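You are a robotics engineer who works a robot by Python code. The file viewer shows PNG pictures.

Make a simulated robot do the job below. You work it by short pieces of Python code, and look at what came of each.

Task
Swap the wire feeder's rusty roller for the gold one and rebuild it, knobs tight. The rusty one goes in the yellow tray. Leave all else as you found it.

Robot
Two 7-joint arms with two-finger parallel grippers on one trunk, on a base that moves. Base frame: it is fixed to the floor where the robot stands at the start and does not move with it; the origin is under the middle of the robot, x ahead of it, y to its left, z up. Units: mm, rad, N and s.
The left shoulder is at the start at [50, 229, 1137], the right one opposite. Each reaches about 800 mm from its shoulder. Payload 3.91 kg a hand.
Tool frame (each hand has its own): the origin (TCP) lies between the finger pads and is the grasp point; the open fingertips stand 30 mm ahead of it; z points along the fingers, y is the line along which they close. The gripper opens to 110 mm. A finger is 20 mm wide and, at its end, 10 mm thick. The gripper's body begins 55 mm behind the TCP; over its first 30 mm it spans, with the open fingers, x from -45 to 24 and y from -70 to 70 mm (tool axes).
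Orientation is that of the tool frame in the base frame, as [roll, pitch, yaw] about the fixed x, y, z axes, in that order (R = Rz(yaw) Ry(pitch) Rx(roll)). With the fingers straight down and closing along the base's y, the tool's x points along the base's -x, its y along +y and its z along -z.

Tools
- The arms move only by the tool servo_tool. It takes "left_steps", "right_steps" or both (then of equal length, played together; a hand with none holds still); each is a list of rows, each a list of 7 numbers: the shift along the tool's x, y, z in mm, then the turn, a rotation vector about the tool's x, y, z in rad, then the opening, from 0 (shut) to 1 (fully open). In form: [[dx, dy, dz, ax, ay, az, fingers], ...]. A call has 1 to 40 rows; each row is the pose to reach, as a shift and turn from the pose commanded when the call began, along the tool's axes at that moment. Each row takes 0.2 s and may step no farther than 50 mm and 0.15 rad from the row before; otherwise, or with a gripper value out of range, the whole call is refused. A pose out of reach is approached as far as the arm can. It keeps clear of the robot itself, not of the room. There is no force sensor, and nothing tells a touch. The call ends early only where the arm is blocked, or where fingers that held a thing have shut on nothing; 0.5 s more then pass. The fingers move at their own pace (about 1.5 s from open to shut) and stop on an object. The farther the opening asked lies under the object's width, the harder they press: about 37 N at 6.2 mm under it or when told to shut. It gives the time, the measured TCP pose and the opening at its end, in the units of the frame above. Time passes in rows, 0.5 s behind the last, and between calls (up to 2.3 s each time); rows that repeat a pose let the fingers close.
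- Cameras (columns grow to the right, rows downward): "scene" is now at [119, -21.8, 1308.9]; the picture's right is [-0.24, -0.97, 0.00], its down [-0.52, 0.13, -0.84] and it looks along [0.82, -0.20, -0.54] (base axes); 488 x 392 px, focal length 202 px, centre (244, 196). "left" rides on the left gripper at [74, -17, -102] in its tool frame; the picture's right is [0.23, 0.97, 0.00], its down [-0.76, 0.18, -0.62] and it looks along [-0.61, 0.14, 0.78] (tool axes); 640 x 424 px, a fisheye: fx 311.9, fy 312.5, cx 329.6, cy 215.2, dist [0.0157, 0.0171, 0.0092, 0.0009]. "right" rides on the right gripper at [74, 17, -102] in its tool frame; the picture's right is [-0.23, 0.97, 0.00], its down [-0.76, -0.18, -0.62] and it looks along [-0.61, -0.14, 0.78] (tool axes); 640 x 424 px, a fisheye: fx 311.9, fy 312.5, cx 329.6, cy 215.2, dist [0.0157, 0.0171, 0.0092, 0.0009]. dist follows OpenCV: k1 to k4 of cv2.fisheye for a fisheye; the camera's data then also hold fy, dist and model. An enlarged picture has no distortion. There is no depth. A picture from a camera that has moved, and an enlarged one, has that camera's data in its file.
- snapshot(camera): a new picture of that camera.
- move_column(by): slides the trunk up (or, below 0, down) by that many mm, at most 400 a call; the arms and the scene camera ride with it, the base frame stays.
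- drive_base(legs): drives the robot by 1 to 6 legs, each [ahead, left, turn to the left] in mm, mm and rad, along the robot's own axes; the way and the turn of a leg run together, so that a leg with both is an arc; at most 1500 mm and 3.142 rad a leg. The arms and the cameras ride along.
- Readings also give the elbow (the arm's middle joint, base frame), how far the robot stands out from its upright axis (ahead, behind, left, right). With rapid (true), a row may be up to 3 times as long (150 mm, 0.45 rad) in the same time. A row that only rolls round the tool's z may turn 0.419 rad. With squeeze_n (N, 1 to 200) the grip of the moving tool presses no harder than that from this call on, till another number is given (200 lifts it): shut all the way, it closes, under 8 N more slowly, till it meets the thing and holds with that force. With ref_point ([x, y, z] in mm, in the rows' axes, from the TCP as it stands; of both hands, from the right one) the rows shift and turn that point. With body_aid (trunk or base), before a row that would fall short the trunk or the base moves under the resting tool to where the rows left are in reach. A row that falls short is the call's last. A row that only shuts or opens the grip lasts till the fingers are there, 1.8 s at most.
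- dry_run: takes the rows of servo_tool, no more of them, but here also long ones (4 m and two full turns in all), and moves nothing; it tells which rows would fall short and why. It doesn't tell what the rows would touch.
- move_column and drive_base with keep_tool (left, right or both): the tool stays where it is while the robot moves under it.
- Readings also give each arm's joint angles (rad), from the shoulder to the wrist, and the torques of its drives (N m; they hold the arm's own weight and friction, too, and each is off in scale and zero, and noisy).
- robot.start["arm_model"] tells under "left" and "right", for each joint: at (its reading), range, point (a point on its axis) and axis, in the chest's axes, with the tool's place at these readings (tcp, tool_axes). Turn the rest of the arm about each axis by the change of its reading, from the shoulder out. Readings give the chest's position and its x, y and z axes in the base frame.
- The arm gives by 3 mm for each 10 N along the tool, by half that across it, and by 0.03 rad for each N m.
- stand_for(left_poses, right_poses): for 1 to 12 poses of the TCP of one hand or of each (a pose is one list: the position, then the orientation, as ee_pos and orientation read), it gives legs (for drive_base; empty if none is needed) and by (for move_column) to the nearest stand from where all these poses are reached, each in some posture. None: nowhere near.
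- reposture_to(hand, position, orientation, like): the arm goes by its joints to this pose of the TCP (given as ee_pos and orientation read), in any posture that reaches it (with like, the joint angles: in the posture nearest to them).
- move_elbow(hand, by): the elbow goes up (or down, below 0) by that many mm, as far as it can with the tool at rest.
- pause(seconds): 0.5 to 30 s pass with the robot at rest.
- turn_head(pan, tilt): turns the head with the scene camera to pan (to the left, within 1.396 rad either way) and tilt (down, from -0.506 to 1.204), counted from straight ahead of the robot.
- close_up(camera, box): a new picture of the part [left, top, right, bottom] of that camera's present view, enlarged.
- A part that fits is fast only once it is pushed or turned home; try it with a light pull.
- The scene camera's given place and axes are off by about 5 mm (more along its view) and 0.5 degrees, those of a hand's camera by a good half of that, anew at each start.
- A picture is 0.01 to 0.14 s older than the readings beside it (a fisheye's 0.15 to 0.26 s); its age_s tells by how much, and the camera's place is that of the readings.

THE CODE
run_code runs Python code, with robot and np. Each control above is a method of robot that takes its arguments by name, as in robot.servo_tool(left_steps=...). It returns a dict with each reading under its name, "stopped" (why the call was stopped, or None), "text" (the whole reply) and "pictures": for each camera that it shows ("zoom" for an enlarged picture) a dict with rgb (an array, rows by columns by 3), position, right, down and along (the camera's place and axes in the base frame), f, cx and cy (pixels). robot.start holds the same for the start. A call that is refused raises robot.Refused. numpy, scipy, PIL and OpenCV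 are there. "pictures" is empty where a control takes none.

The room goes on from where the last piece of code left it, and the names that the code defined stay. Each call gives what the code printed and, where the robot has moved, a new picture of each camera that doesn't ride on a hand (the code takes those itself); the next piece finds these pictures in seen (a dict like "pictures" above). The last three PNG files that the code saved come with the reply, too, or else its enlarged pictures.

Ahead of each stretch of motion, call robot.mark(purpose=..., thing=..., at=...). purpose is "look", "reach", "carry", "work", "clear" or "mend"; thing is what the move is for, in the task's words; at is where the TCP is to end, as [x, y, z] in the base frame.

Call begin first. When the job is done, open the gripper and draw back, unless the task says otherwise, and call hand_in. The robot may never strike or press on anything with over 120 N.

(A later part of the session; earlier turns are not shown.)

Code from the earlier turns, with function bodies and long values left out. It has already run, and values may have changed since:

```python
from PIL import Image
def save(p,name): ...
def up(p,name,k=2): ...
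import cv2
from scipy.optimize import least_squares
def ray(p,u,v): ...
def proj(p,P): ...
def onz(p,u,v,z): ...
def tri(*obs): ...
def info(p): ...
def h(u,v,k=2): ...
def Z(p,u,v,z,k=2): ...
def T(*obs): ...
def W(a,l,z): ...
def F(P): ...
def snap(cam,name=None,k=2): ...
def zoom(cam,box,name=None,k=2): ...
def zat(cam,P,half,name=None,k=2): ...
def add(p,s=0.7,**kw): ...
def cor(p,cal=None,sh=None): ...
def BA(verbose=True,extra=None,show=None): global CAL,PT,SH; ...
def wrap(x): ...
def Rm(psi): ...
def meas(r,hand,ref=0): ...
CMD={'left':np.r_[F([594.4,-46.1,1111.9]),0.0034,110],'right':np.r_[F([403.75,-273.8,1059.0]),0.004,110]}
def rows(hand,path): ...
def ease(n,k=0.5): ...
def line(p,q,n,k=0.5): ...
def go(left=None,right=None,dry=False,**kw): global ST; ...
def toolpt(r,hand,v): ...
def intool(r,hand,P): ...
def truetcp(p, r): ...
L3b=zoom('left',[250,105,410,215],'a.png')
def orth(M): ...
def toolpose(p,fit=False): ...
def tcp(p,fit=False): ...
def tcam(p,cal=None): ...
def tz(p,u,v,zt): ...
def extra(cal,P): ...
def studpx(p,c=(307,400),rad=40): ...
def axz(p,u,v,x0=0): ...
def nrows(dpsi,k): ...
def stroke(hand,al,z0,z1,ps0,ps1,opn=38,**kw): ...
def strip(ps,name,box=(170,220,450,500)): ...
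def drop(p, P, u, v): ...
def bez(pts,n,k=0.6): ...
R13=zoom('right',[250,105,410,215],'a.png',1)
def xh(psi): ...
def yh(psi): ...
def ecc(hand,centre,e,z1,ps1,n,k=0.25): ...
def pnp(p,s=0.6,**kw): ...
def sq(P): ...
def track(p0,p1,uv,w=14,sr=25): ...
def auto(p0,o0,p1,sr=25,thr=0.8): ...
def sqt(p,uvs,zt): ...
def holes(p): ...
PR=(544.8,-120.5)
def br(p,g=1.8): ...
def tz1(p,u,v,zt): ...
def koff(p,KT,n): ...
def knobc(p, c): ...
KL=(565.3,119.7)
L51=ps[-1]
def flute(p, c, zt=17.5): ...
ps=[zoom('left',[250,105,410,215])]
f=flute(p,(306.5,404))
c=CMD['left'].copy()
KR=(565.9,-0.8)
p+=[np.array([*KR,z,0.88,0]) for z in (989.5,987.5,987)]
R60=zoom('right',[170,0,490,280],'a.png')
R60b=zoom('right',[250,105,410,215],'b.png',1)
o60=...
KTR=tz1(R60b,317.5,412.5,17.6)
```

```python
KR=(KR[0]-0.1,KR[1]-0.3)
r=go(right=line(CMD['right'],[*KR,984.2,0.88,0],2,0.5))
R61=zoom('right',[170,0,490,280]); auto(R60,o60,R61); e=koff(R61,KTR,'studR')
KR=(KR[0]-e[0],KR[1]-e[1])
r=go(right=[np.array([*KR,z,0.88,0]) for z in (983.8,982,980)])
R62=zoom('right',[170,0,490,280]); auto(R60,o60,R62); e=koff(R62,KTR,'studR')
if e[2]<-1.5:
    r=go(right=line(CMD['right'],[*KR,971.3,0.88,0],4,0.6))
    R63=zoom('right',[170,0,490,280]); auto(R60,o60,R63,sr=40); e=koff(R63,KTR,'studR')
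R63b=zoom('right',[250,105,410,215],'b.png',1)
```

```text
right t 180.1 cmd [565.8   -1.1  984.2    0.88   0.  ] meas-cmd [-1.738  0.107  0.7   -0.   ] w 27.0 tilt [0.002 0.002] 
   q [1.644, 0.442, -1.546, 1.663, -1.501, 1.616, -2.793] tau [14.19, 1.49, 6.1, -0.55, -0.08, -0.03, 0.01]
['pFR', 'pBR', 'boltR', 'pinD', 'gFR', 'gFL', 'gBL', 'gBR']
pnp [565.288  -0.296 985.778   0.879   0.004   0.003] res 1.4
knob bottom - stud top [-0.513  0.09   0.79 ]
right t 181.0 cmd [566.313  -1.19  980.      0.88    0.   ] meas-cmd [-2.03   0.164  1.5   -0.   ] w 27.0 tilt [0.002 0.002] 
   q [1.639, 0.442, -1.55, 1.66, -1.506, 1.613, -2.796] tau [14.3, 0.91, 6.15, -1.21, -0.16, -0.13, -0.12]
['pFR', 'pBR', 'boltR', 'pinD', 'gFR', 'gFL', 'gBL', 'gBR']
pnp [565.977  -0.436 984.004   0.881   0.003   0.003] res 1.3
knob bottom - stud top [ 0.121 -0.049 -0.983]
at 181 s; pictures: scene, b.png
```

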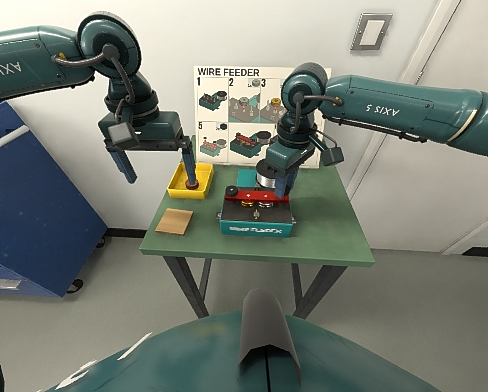

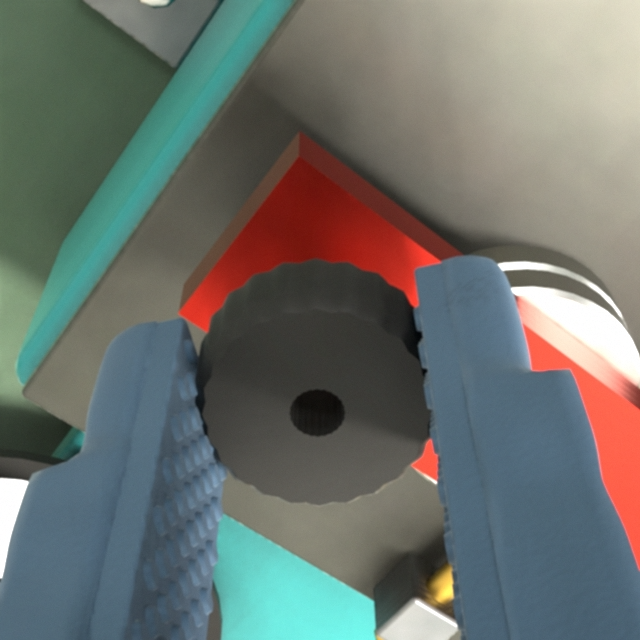

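```python
r=go(right=line(CMD['right'],[*KR,971.0,0.88,0],4,0.6))
R63=zoom('right',[170,0,490,280]); auto(R60,o60,R63,sr=40); e=koff(R63,KTR,'studR')
R63b=zoom('right',[250,105,410,215]); ps=[R63b]
print('seated ref',knobc(R13,(314,410)),'now',knobc(R63b,(317,410)))
if e[2]<-9:
    robot.mark(purpose="work",thing="right knob: screw tight",at=W(*KR,970).tolist())
    KR=(566.1,-1.1)
    r=go(right=line(CMD['right'],[*KR,970.8,-4.77,0],16,0.25))
    R64=zoom('right',[250,105,410,215]); ps.append(R64); print(tcp(R64),knobc(R64,(317,410)))
Image.fromarray(np.hstack([p['rgb'] for p in ps])).save('a.png')
```

```text
right t 181.8 cmd [566.313  -1.19  971.      0.88    0.   ] meas-cmd [-1.716 -0.155  4.1   -0.002] w 27.0 tilt [0.002 0.005] 
   q [1.627, 0.445, -1.555, 1.662, -1.515, 1.599, -2.798] tau [11.32, 1.06, 3.66, -1.44, -0.67, 0.1, -0.07]
['pFR', 'pBR', 'boltR', 'pinD', 'gFR', 'gFL', 'gBL', 'gBR']
pnp [565.339  -0.666 975.79    0.881   0.004   0.006] res 2.6
knob bottom - stud top [-0.486 -0.183 -9.196]
seated ref (np.float64(313.5495049504951), np.float64(419.1426735218509)) now (np.float64(316.88513513513516), np.float64(407.17375))
right t 185.4 cmd [566.1   -1.1  970.8   -4.77   0.  ] meas-cmd [-1.282 -0.278  4.3    0.005] w 26.9 tilt [0.002 0.001] 
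   q [1.766, 0.429, -1.735, 1.658, -1.401, 1.475, 2.833] tau [12.22, 0.74, 4.01, -1.26, -0.16, -0.44, -0.01]
[565.305  -0.693 973.878  -4.765   0.     -0.   ] (np.float64(316.43684210526317), np.float64(410.4441340782123))
at 185 s; pictures: scene, a.png
```

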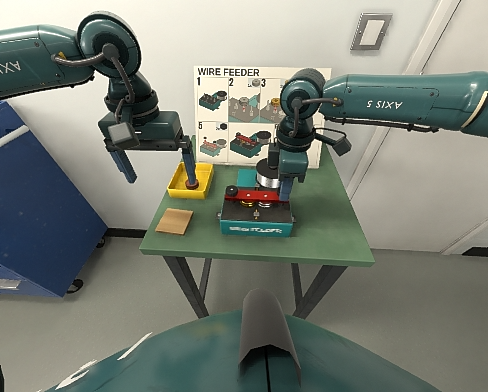

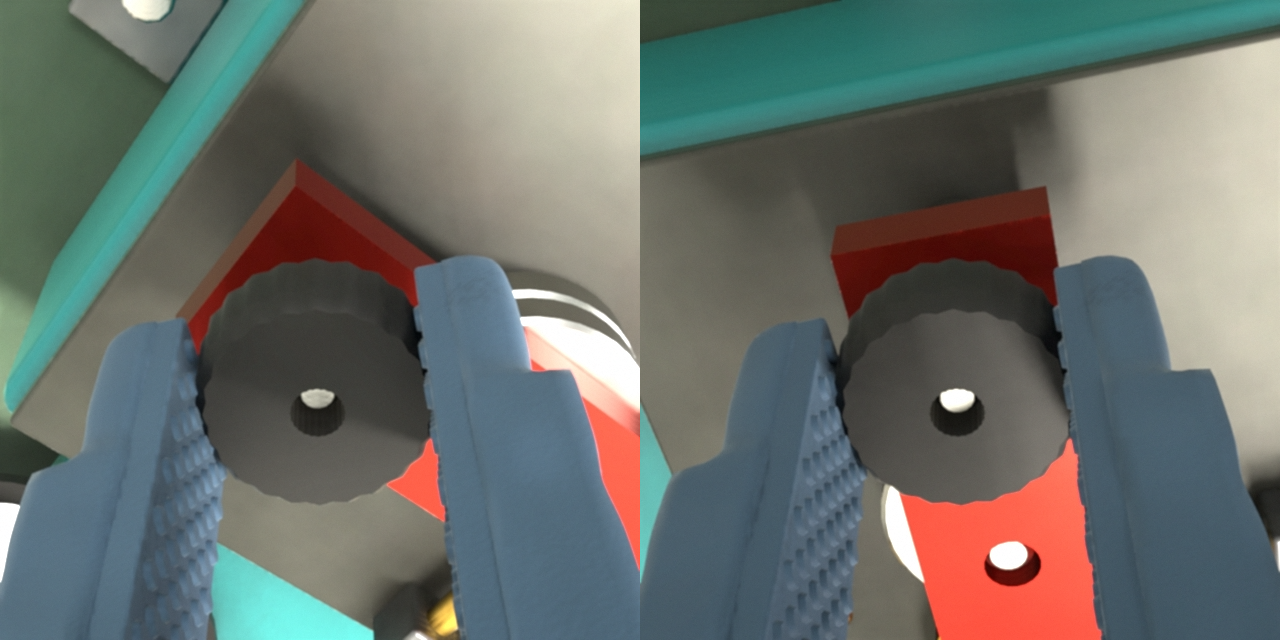

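```python
KR=(566.0,-1.0); rem=3.1; ps=[]
for i in range(3):
    z0=969.6+rem
    r=stroke('right',KR,z0,z0-1.3,0.90,-4.78); rem-=5.68/(2*np.pi)
    p=zoom('right',[250,105,410,215]); ps.append(p); print('rem',rem,tcp(p),knobc(p,(317,414)))
    if r['stopped'] or abs(r['right_joint torques'][6])>0.3: break
Image.fromarray(np.hstack([p['rgb'][200:540,150:480] for p in ps])).save('a.png')
```

```text
right t 193.0 cmd [566.    -1.   971.4   -4.78   0.  ] meas-cmd [-1.05   0.507  0.8    0.   ] w 27.0 tilt [-0.003  0.   ] 
   q [1.763, 0.428, -1.742, 1.656, -1.4, 1.47, 2.848] tau [16.02, 2.68, 6.55, -2.46, -0.55, 0.31, 0.01]
rem 2.1959999232380345 [565.302  -0.645 971.798  -4.781  -0.003   0.001] (np.float64(315.9815789473684), np.float64(418.5674603174603))
right t 201.0 cmd [566.     -1.    970.496  -4.78    0.   ] meas-cmd [-1.304  0.319  1.704 -0.004] w 27.2 tilt [ 0.004 -0.   ] 
   q [1.763, 0.431, -1.744, 1.662, -1.407, 1.464, 2.854] tau [14.35, 2.26, 4.43, -2.25, -0.61, 0.09, -0.11]
rem 1.291999846476069 [564.438  -1.015 970.213  -4.783   0.003   0.002] (np.float64(317.1426767676768), np.float64(425.7706681766704))
right t 208.7 cmd [566.     -1.    969.592  -4.78    0.   ] meas-cmd [-0.454 -0.351  1.208 -0.004] w 27.6 tilt [ 0.002 -0.   ] 
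   q [1.751, 0.431, -1.73, 1.662, -1.415, 1.475, 2.855] tau [14.99, 1.56, 5.92, -1.72, -0.16, -0.1, 0.02]
rem 0.38799976971410344 [564.742  -0.967 969.494  -4.782   0.001  -0.   ] (np.float64(316.6126582278481), np.float64(428.4712643678161))
at 209 s; pictures: scene, a.png
```

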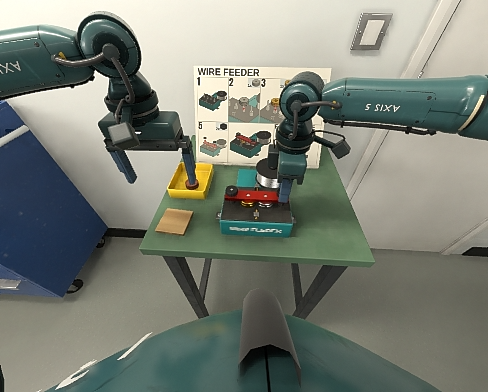

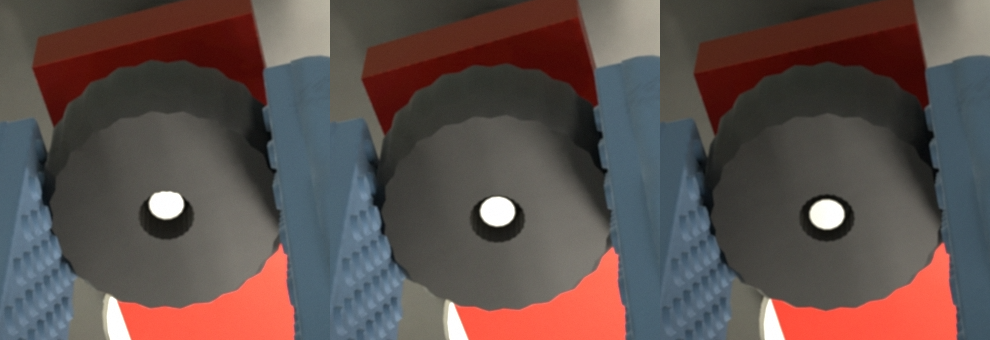

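```python
KR=(566.3,-0.8)
r=stroke('right',KR,970.0,969.5,-0.5,-2.95)
ps=[zoom('right',[250,105,410,215])]; f0=flute(ps[0],(316.5,415)); print(f0,knobc(ps[0],(317,418)))
for i in range(4):
    if abs(r['right_joint torques'][6])>0.3 or r['stopped']: break
    r=go(right=line(CMD['right'],CMD['right']-[0,0,0.05,0.40,0],2,0))
    p=zoom('right',[250,105,410,215]); ps.append(p); f=flute(p,(316.5,415)); print(f,knobc(p,(317,418)))
    if abs(wrap((f[0]-f0[0])*24))/24>0.03: break
Image.fromarray(np.hstack([p['rgb'][200:540,150:480] for p in ps[-4:]])).save('a.png')
```

```text
right t 214.3 cmd [566.3   -0.8  969.5   -2.95   0.  ] meas-cmd [-2.172  0.249  0.2   -0.004] w 26.9 tilt [-0.005  0.002] 
   q [1.696, 0.436, -1.662, 1.66, -1.454, 1.524, 1.03] tau [15.19, 1.6, 5.83, -2.49, -0.86, 0.12, 0.09]
(-0.065, 0.082) (np.float64(312.15492957746477), np.float64(414.0299227799228))
right t 215.0 cmd [566.3   -0.8  969.45  -3.35   0.  ] meas-cmd [-2.573  1.801  0.75   0.014] w 26.9 tilt [-0.005  0.003] 
   q [1.702, 0.436, -1.669, 1.662, -1.45, 1.517, 1.414] tau [15.37, 2.71, 5.82, -2.85, -0.96, 0.04, 0.39]
(-0.101, 0.086) (np.float64(312.26438356164385), np.float64(414.15588914549653))
at 215 s; pictures: scene, a.png
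```

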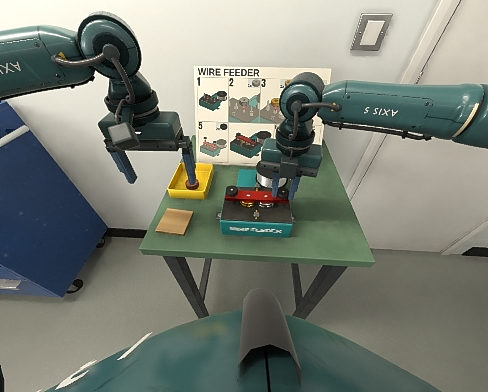

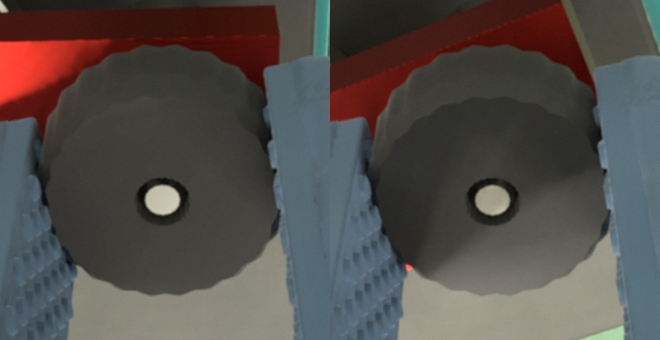

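```python
print([flute(p,(312.3,401.5)) for p in ps])
r=go(right=[CMD['right']-[0,0,0,0.13,0]])
p=zoom('right',[250,105,410,215]); ps.append(p); print(flute(p,(312.3,401.5)),knobc(p,(314,410)))
Image.fromarray(np.hstack([p['rgb'][200:540,150:480] for p in ps[-4:]])).save('a.png')
```

```text
[(0.071, 0.169), (0.061, 0.152)]
right t 215.6 cmd [566.3   -0.8  969.45  -3.48   0.  ] meas-cmd [-2.414  1.958  0.75   0.017] w 27.2 tilt [-0.006  0.004] 
   q [1.703, 0.435, -1.67, 1.658, -1.447, 1.517, 1.538] tau [15.34, 3.14, 5.79, -2.77, -0.95, 0.45, 0.65]
(0.068, 0.142) (np.float64(312.9101796407186), np.float64(414.4840425531915))
at 216 s; pictures: scene, a.png
```

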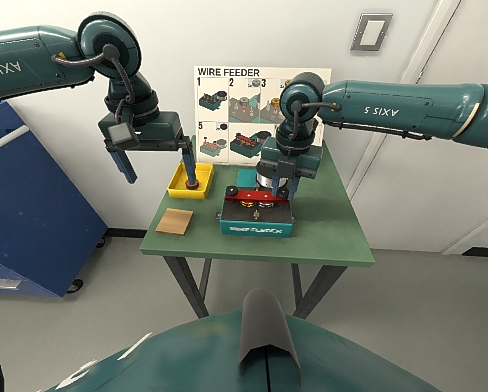

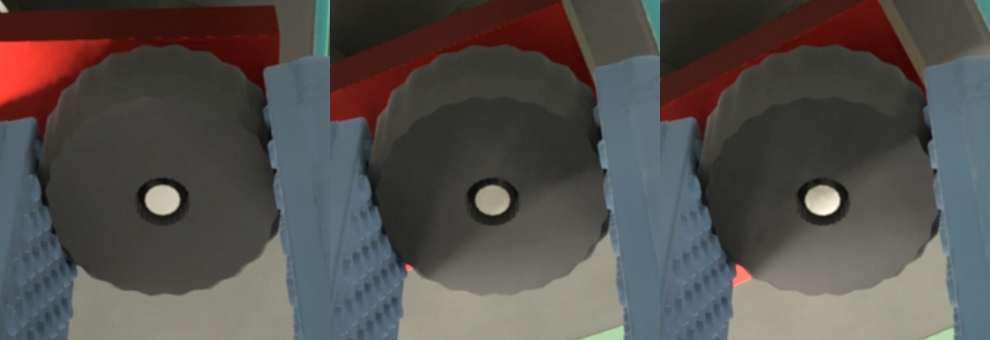

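```python
def depth(p,c,zt=17.5):
    q=tcam(p); g=p['rgb'].astype(np.float32); gl=(g/255)**2.2
    def circ(C,r0,r1,ang,img,fl=False):
        rr=np.arange(r0,r1,0.02); out=[]
        for a in ang:
            uv=proj(q,C+rr[:,None]*[np.cos(a),np.sin(a),0]).astype(np.float32)
            v=cv2.remap(img,uv[None,:,0],uv[None,:,1],cv2.INTER_CUBIC)
            v=cv2.GaussianBlur(v,(0,0),4)[0]; d=np.abs(np.gradient(v,axis=0)).sum(1); out.append(rr[d.argmax()])
        out=np.array(out); A=np.stack([np.ones_like(ang),np.cos(ang),np.sin(ang)],1)
        x=least_squares(lambda x:A@x-out,[np.median(out),0,0],loss='cauchy',f_scale=0.04).x
        return C+[x[1],x[2],0],x[0]
    ang=np.deg2rad(np.arange(0,360,3.)); C=onz(q,*c,zt)
    for i in range(2): C,rs=circ(C,1.5,2.4,ang,g)
    H=C+[-0.1,0,0]
    for i in range(3): H,rh=circ(H,2.65,3.5,ang,g)
    return 'stud below knob top %.3f  dy %.3f  r %.2f %.2f'%((C[0]-H[0])/(74/119.5),C[1]-H[1],rs,rh)
print('L found',depth(L3b,(306.3,401.8))); print('L 3.61 turns',depth(L51,(305.7,404)))
print('R found',depth(R13,(313.5,404.4)))
for p in ps: print('R now',depth(p,(312.4,399.6)))
Image.fromarray(np.hstack([cv2.resize(br(p,2)[v-40:v+40,u-40:u+40],None,fx=5,fy=5,interpolation=cv2.INTER_CUBIC) for p,u,v in [(R13,314,404),(ps[-1],313,400),(L3b,306,402)]])).save('a.png')
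```

```text
L found stud below knob top -0.024  dy -0.035  r 2.06 3.07
L 3.61 turns stud below knob top 0.268  dy -0.054  r 2.06 3.03
R found stud below knob top 0.424  dy 0.080  r 2.10 3.28
R now stud below knob top 0.443  dy 0.076  r 2.07 3.27
R now stud below knob top 0.403  dy 0.051  r 2.07 3.26
R now stud below knob top 0.384  dy 0.060  r 2.08 3.27
at 216 s; pictures: a.png
```

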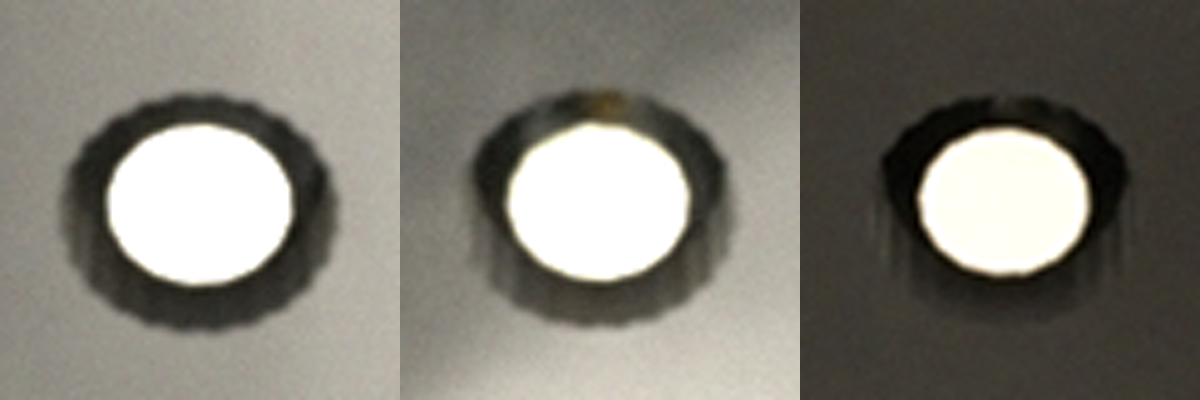

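```python
robot.mark(purpose="clear",thing="right knob",at=W(510,-150,1050).tolist())
c=CMD['right'].copy(); c[4]=44
r=go(right=[c]+bez([c,[*KR,1030,c[3],46],[550,-45,1050,c[3],70],[510,-150,1050,c[3],110]],8,0.5))
SF=zat('scene',W(566,60,915),42,'a.png')
SG=zoom('scene',[135,110,335,270],'b.png')
RF=snap('right','c.png')
```

```text
right t 218.7 cmd [ 510.   -150.   1050.     -3.48  110.  ] meas-cmd [ 0.113 -0.777  0.6   -0.002] w 109.8 tilt [0.003 0.003] 
   q [1.869, 0.937, -1.587, 1.979, -1.318, 1.702, 1.401] tau [10.97, -0.82, 5.57, -1.79, -0.07, -0.06, -0.05]
at 219 s; pictures: scene, a.png, b.png, c.png
```

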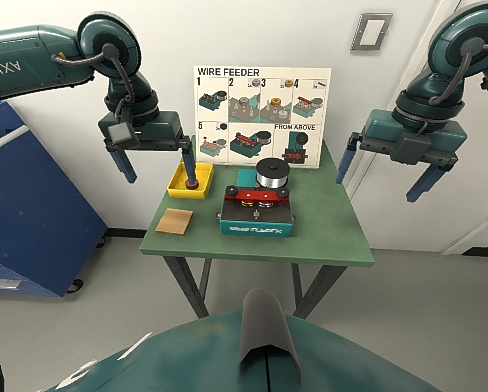

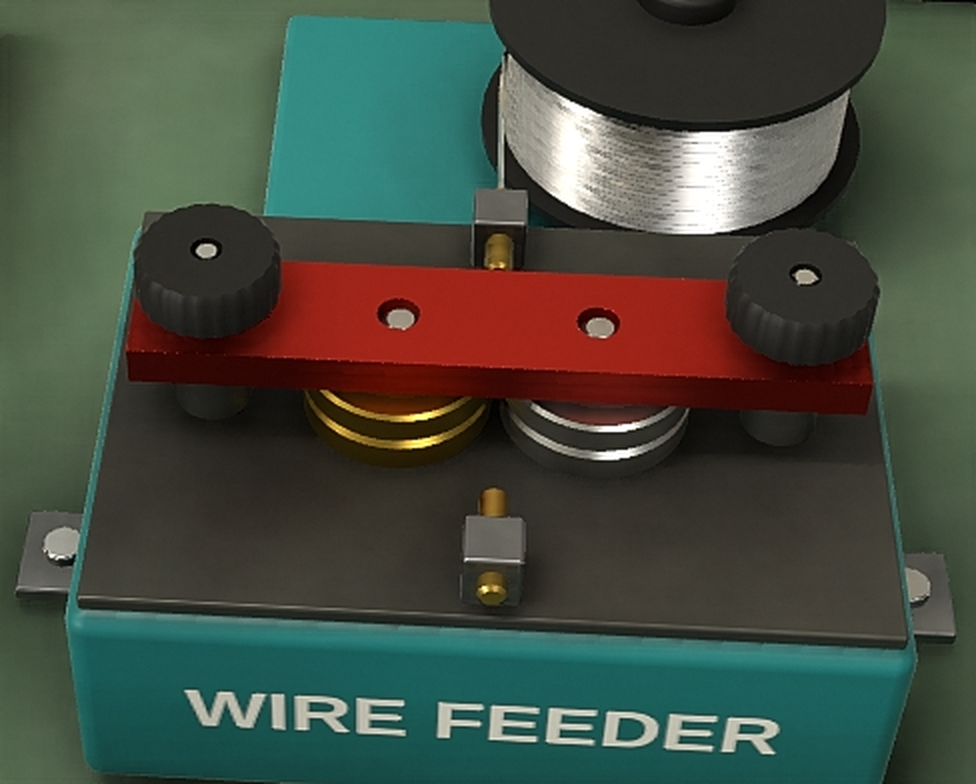

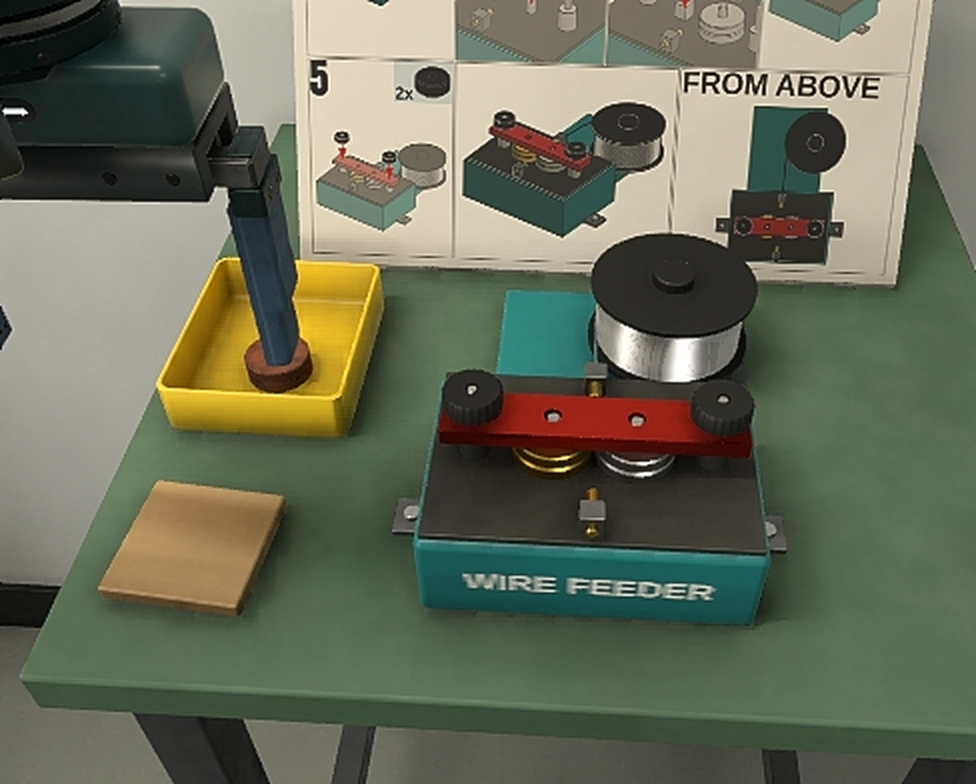

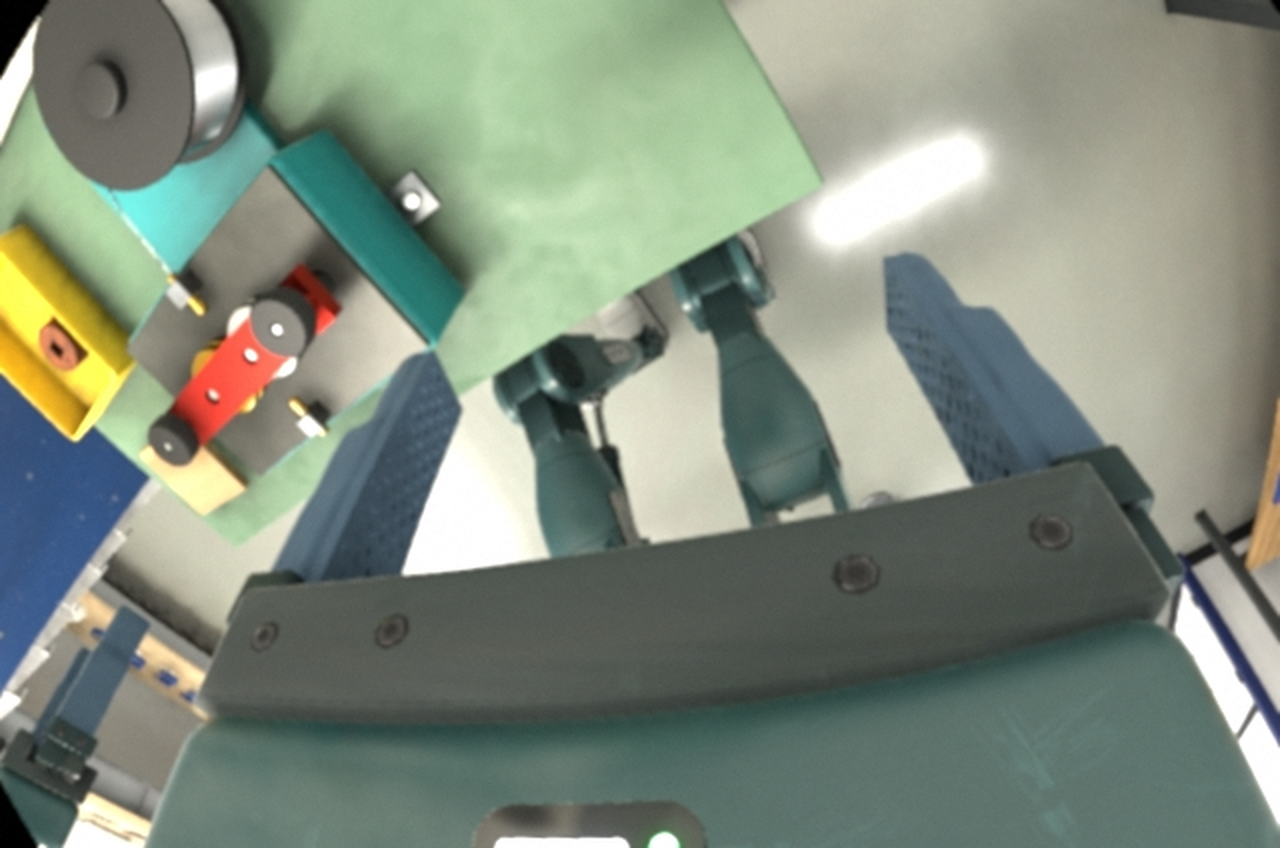

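Request:
hand_in()

```text
Handed in.
```

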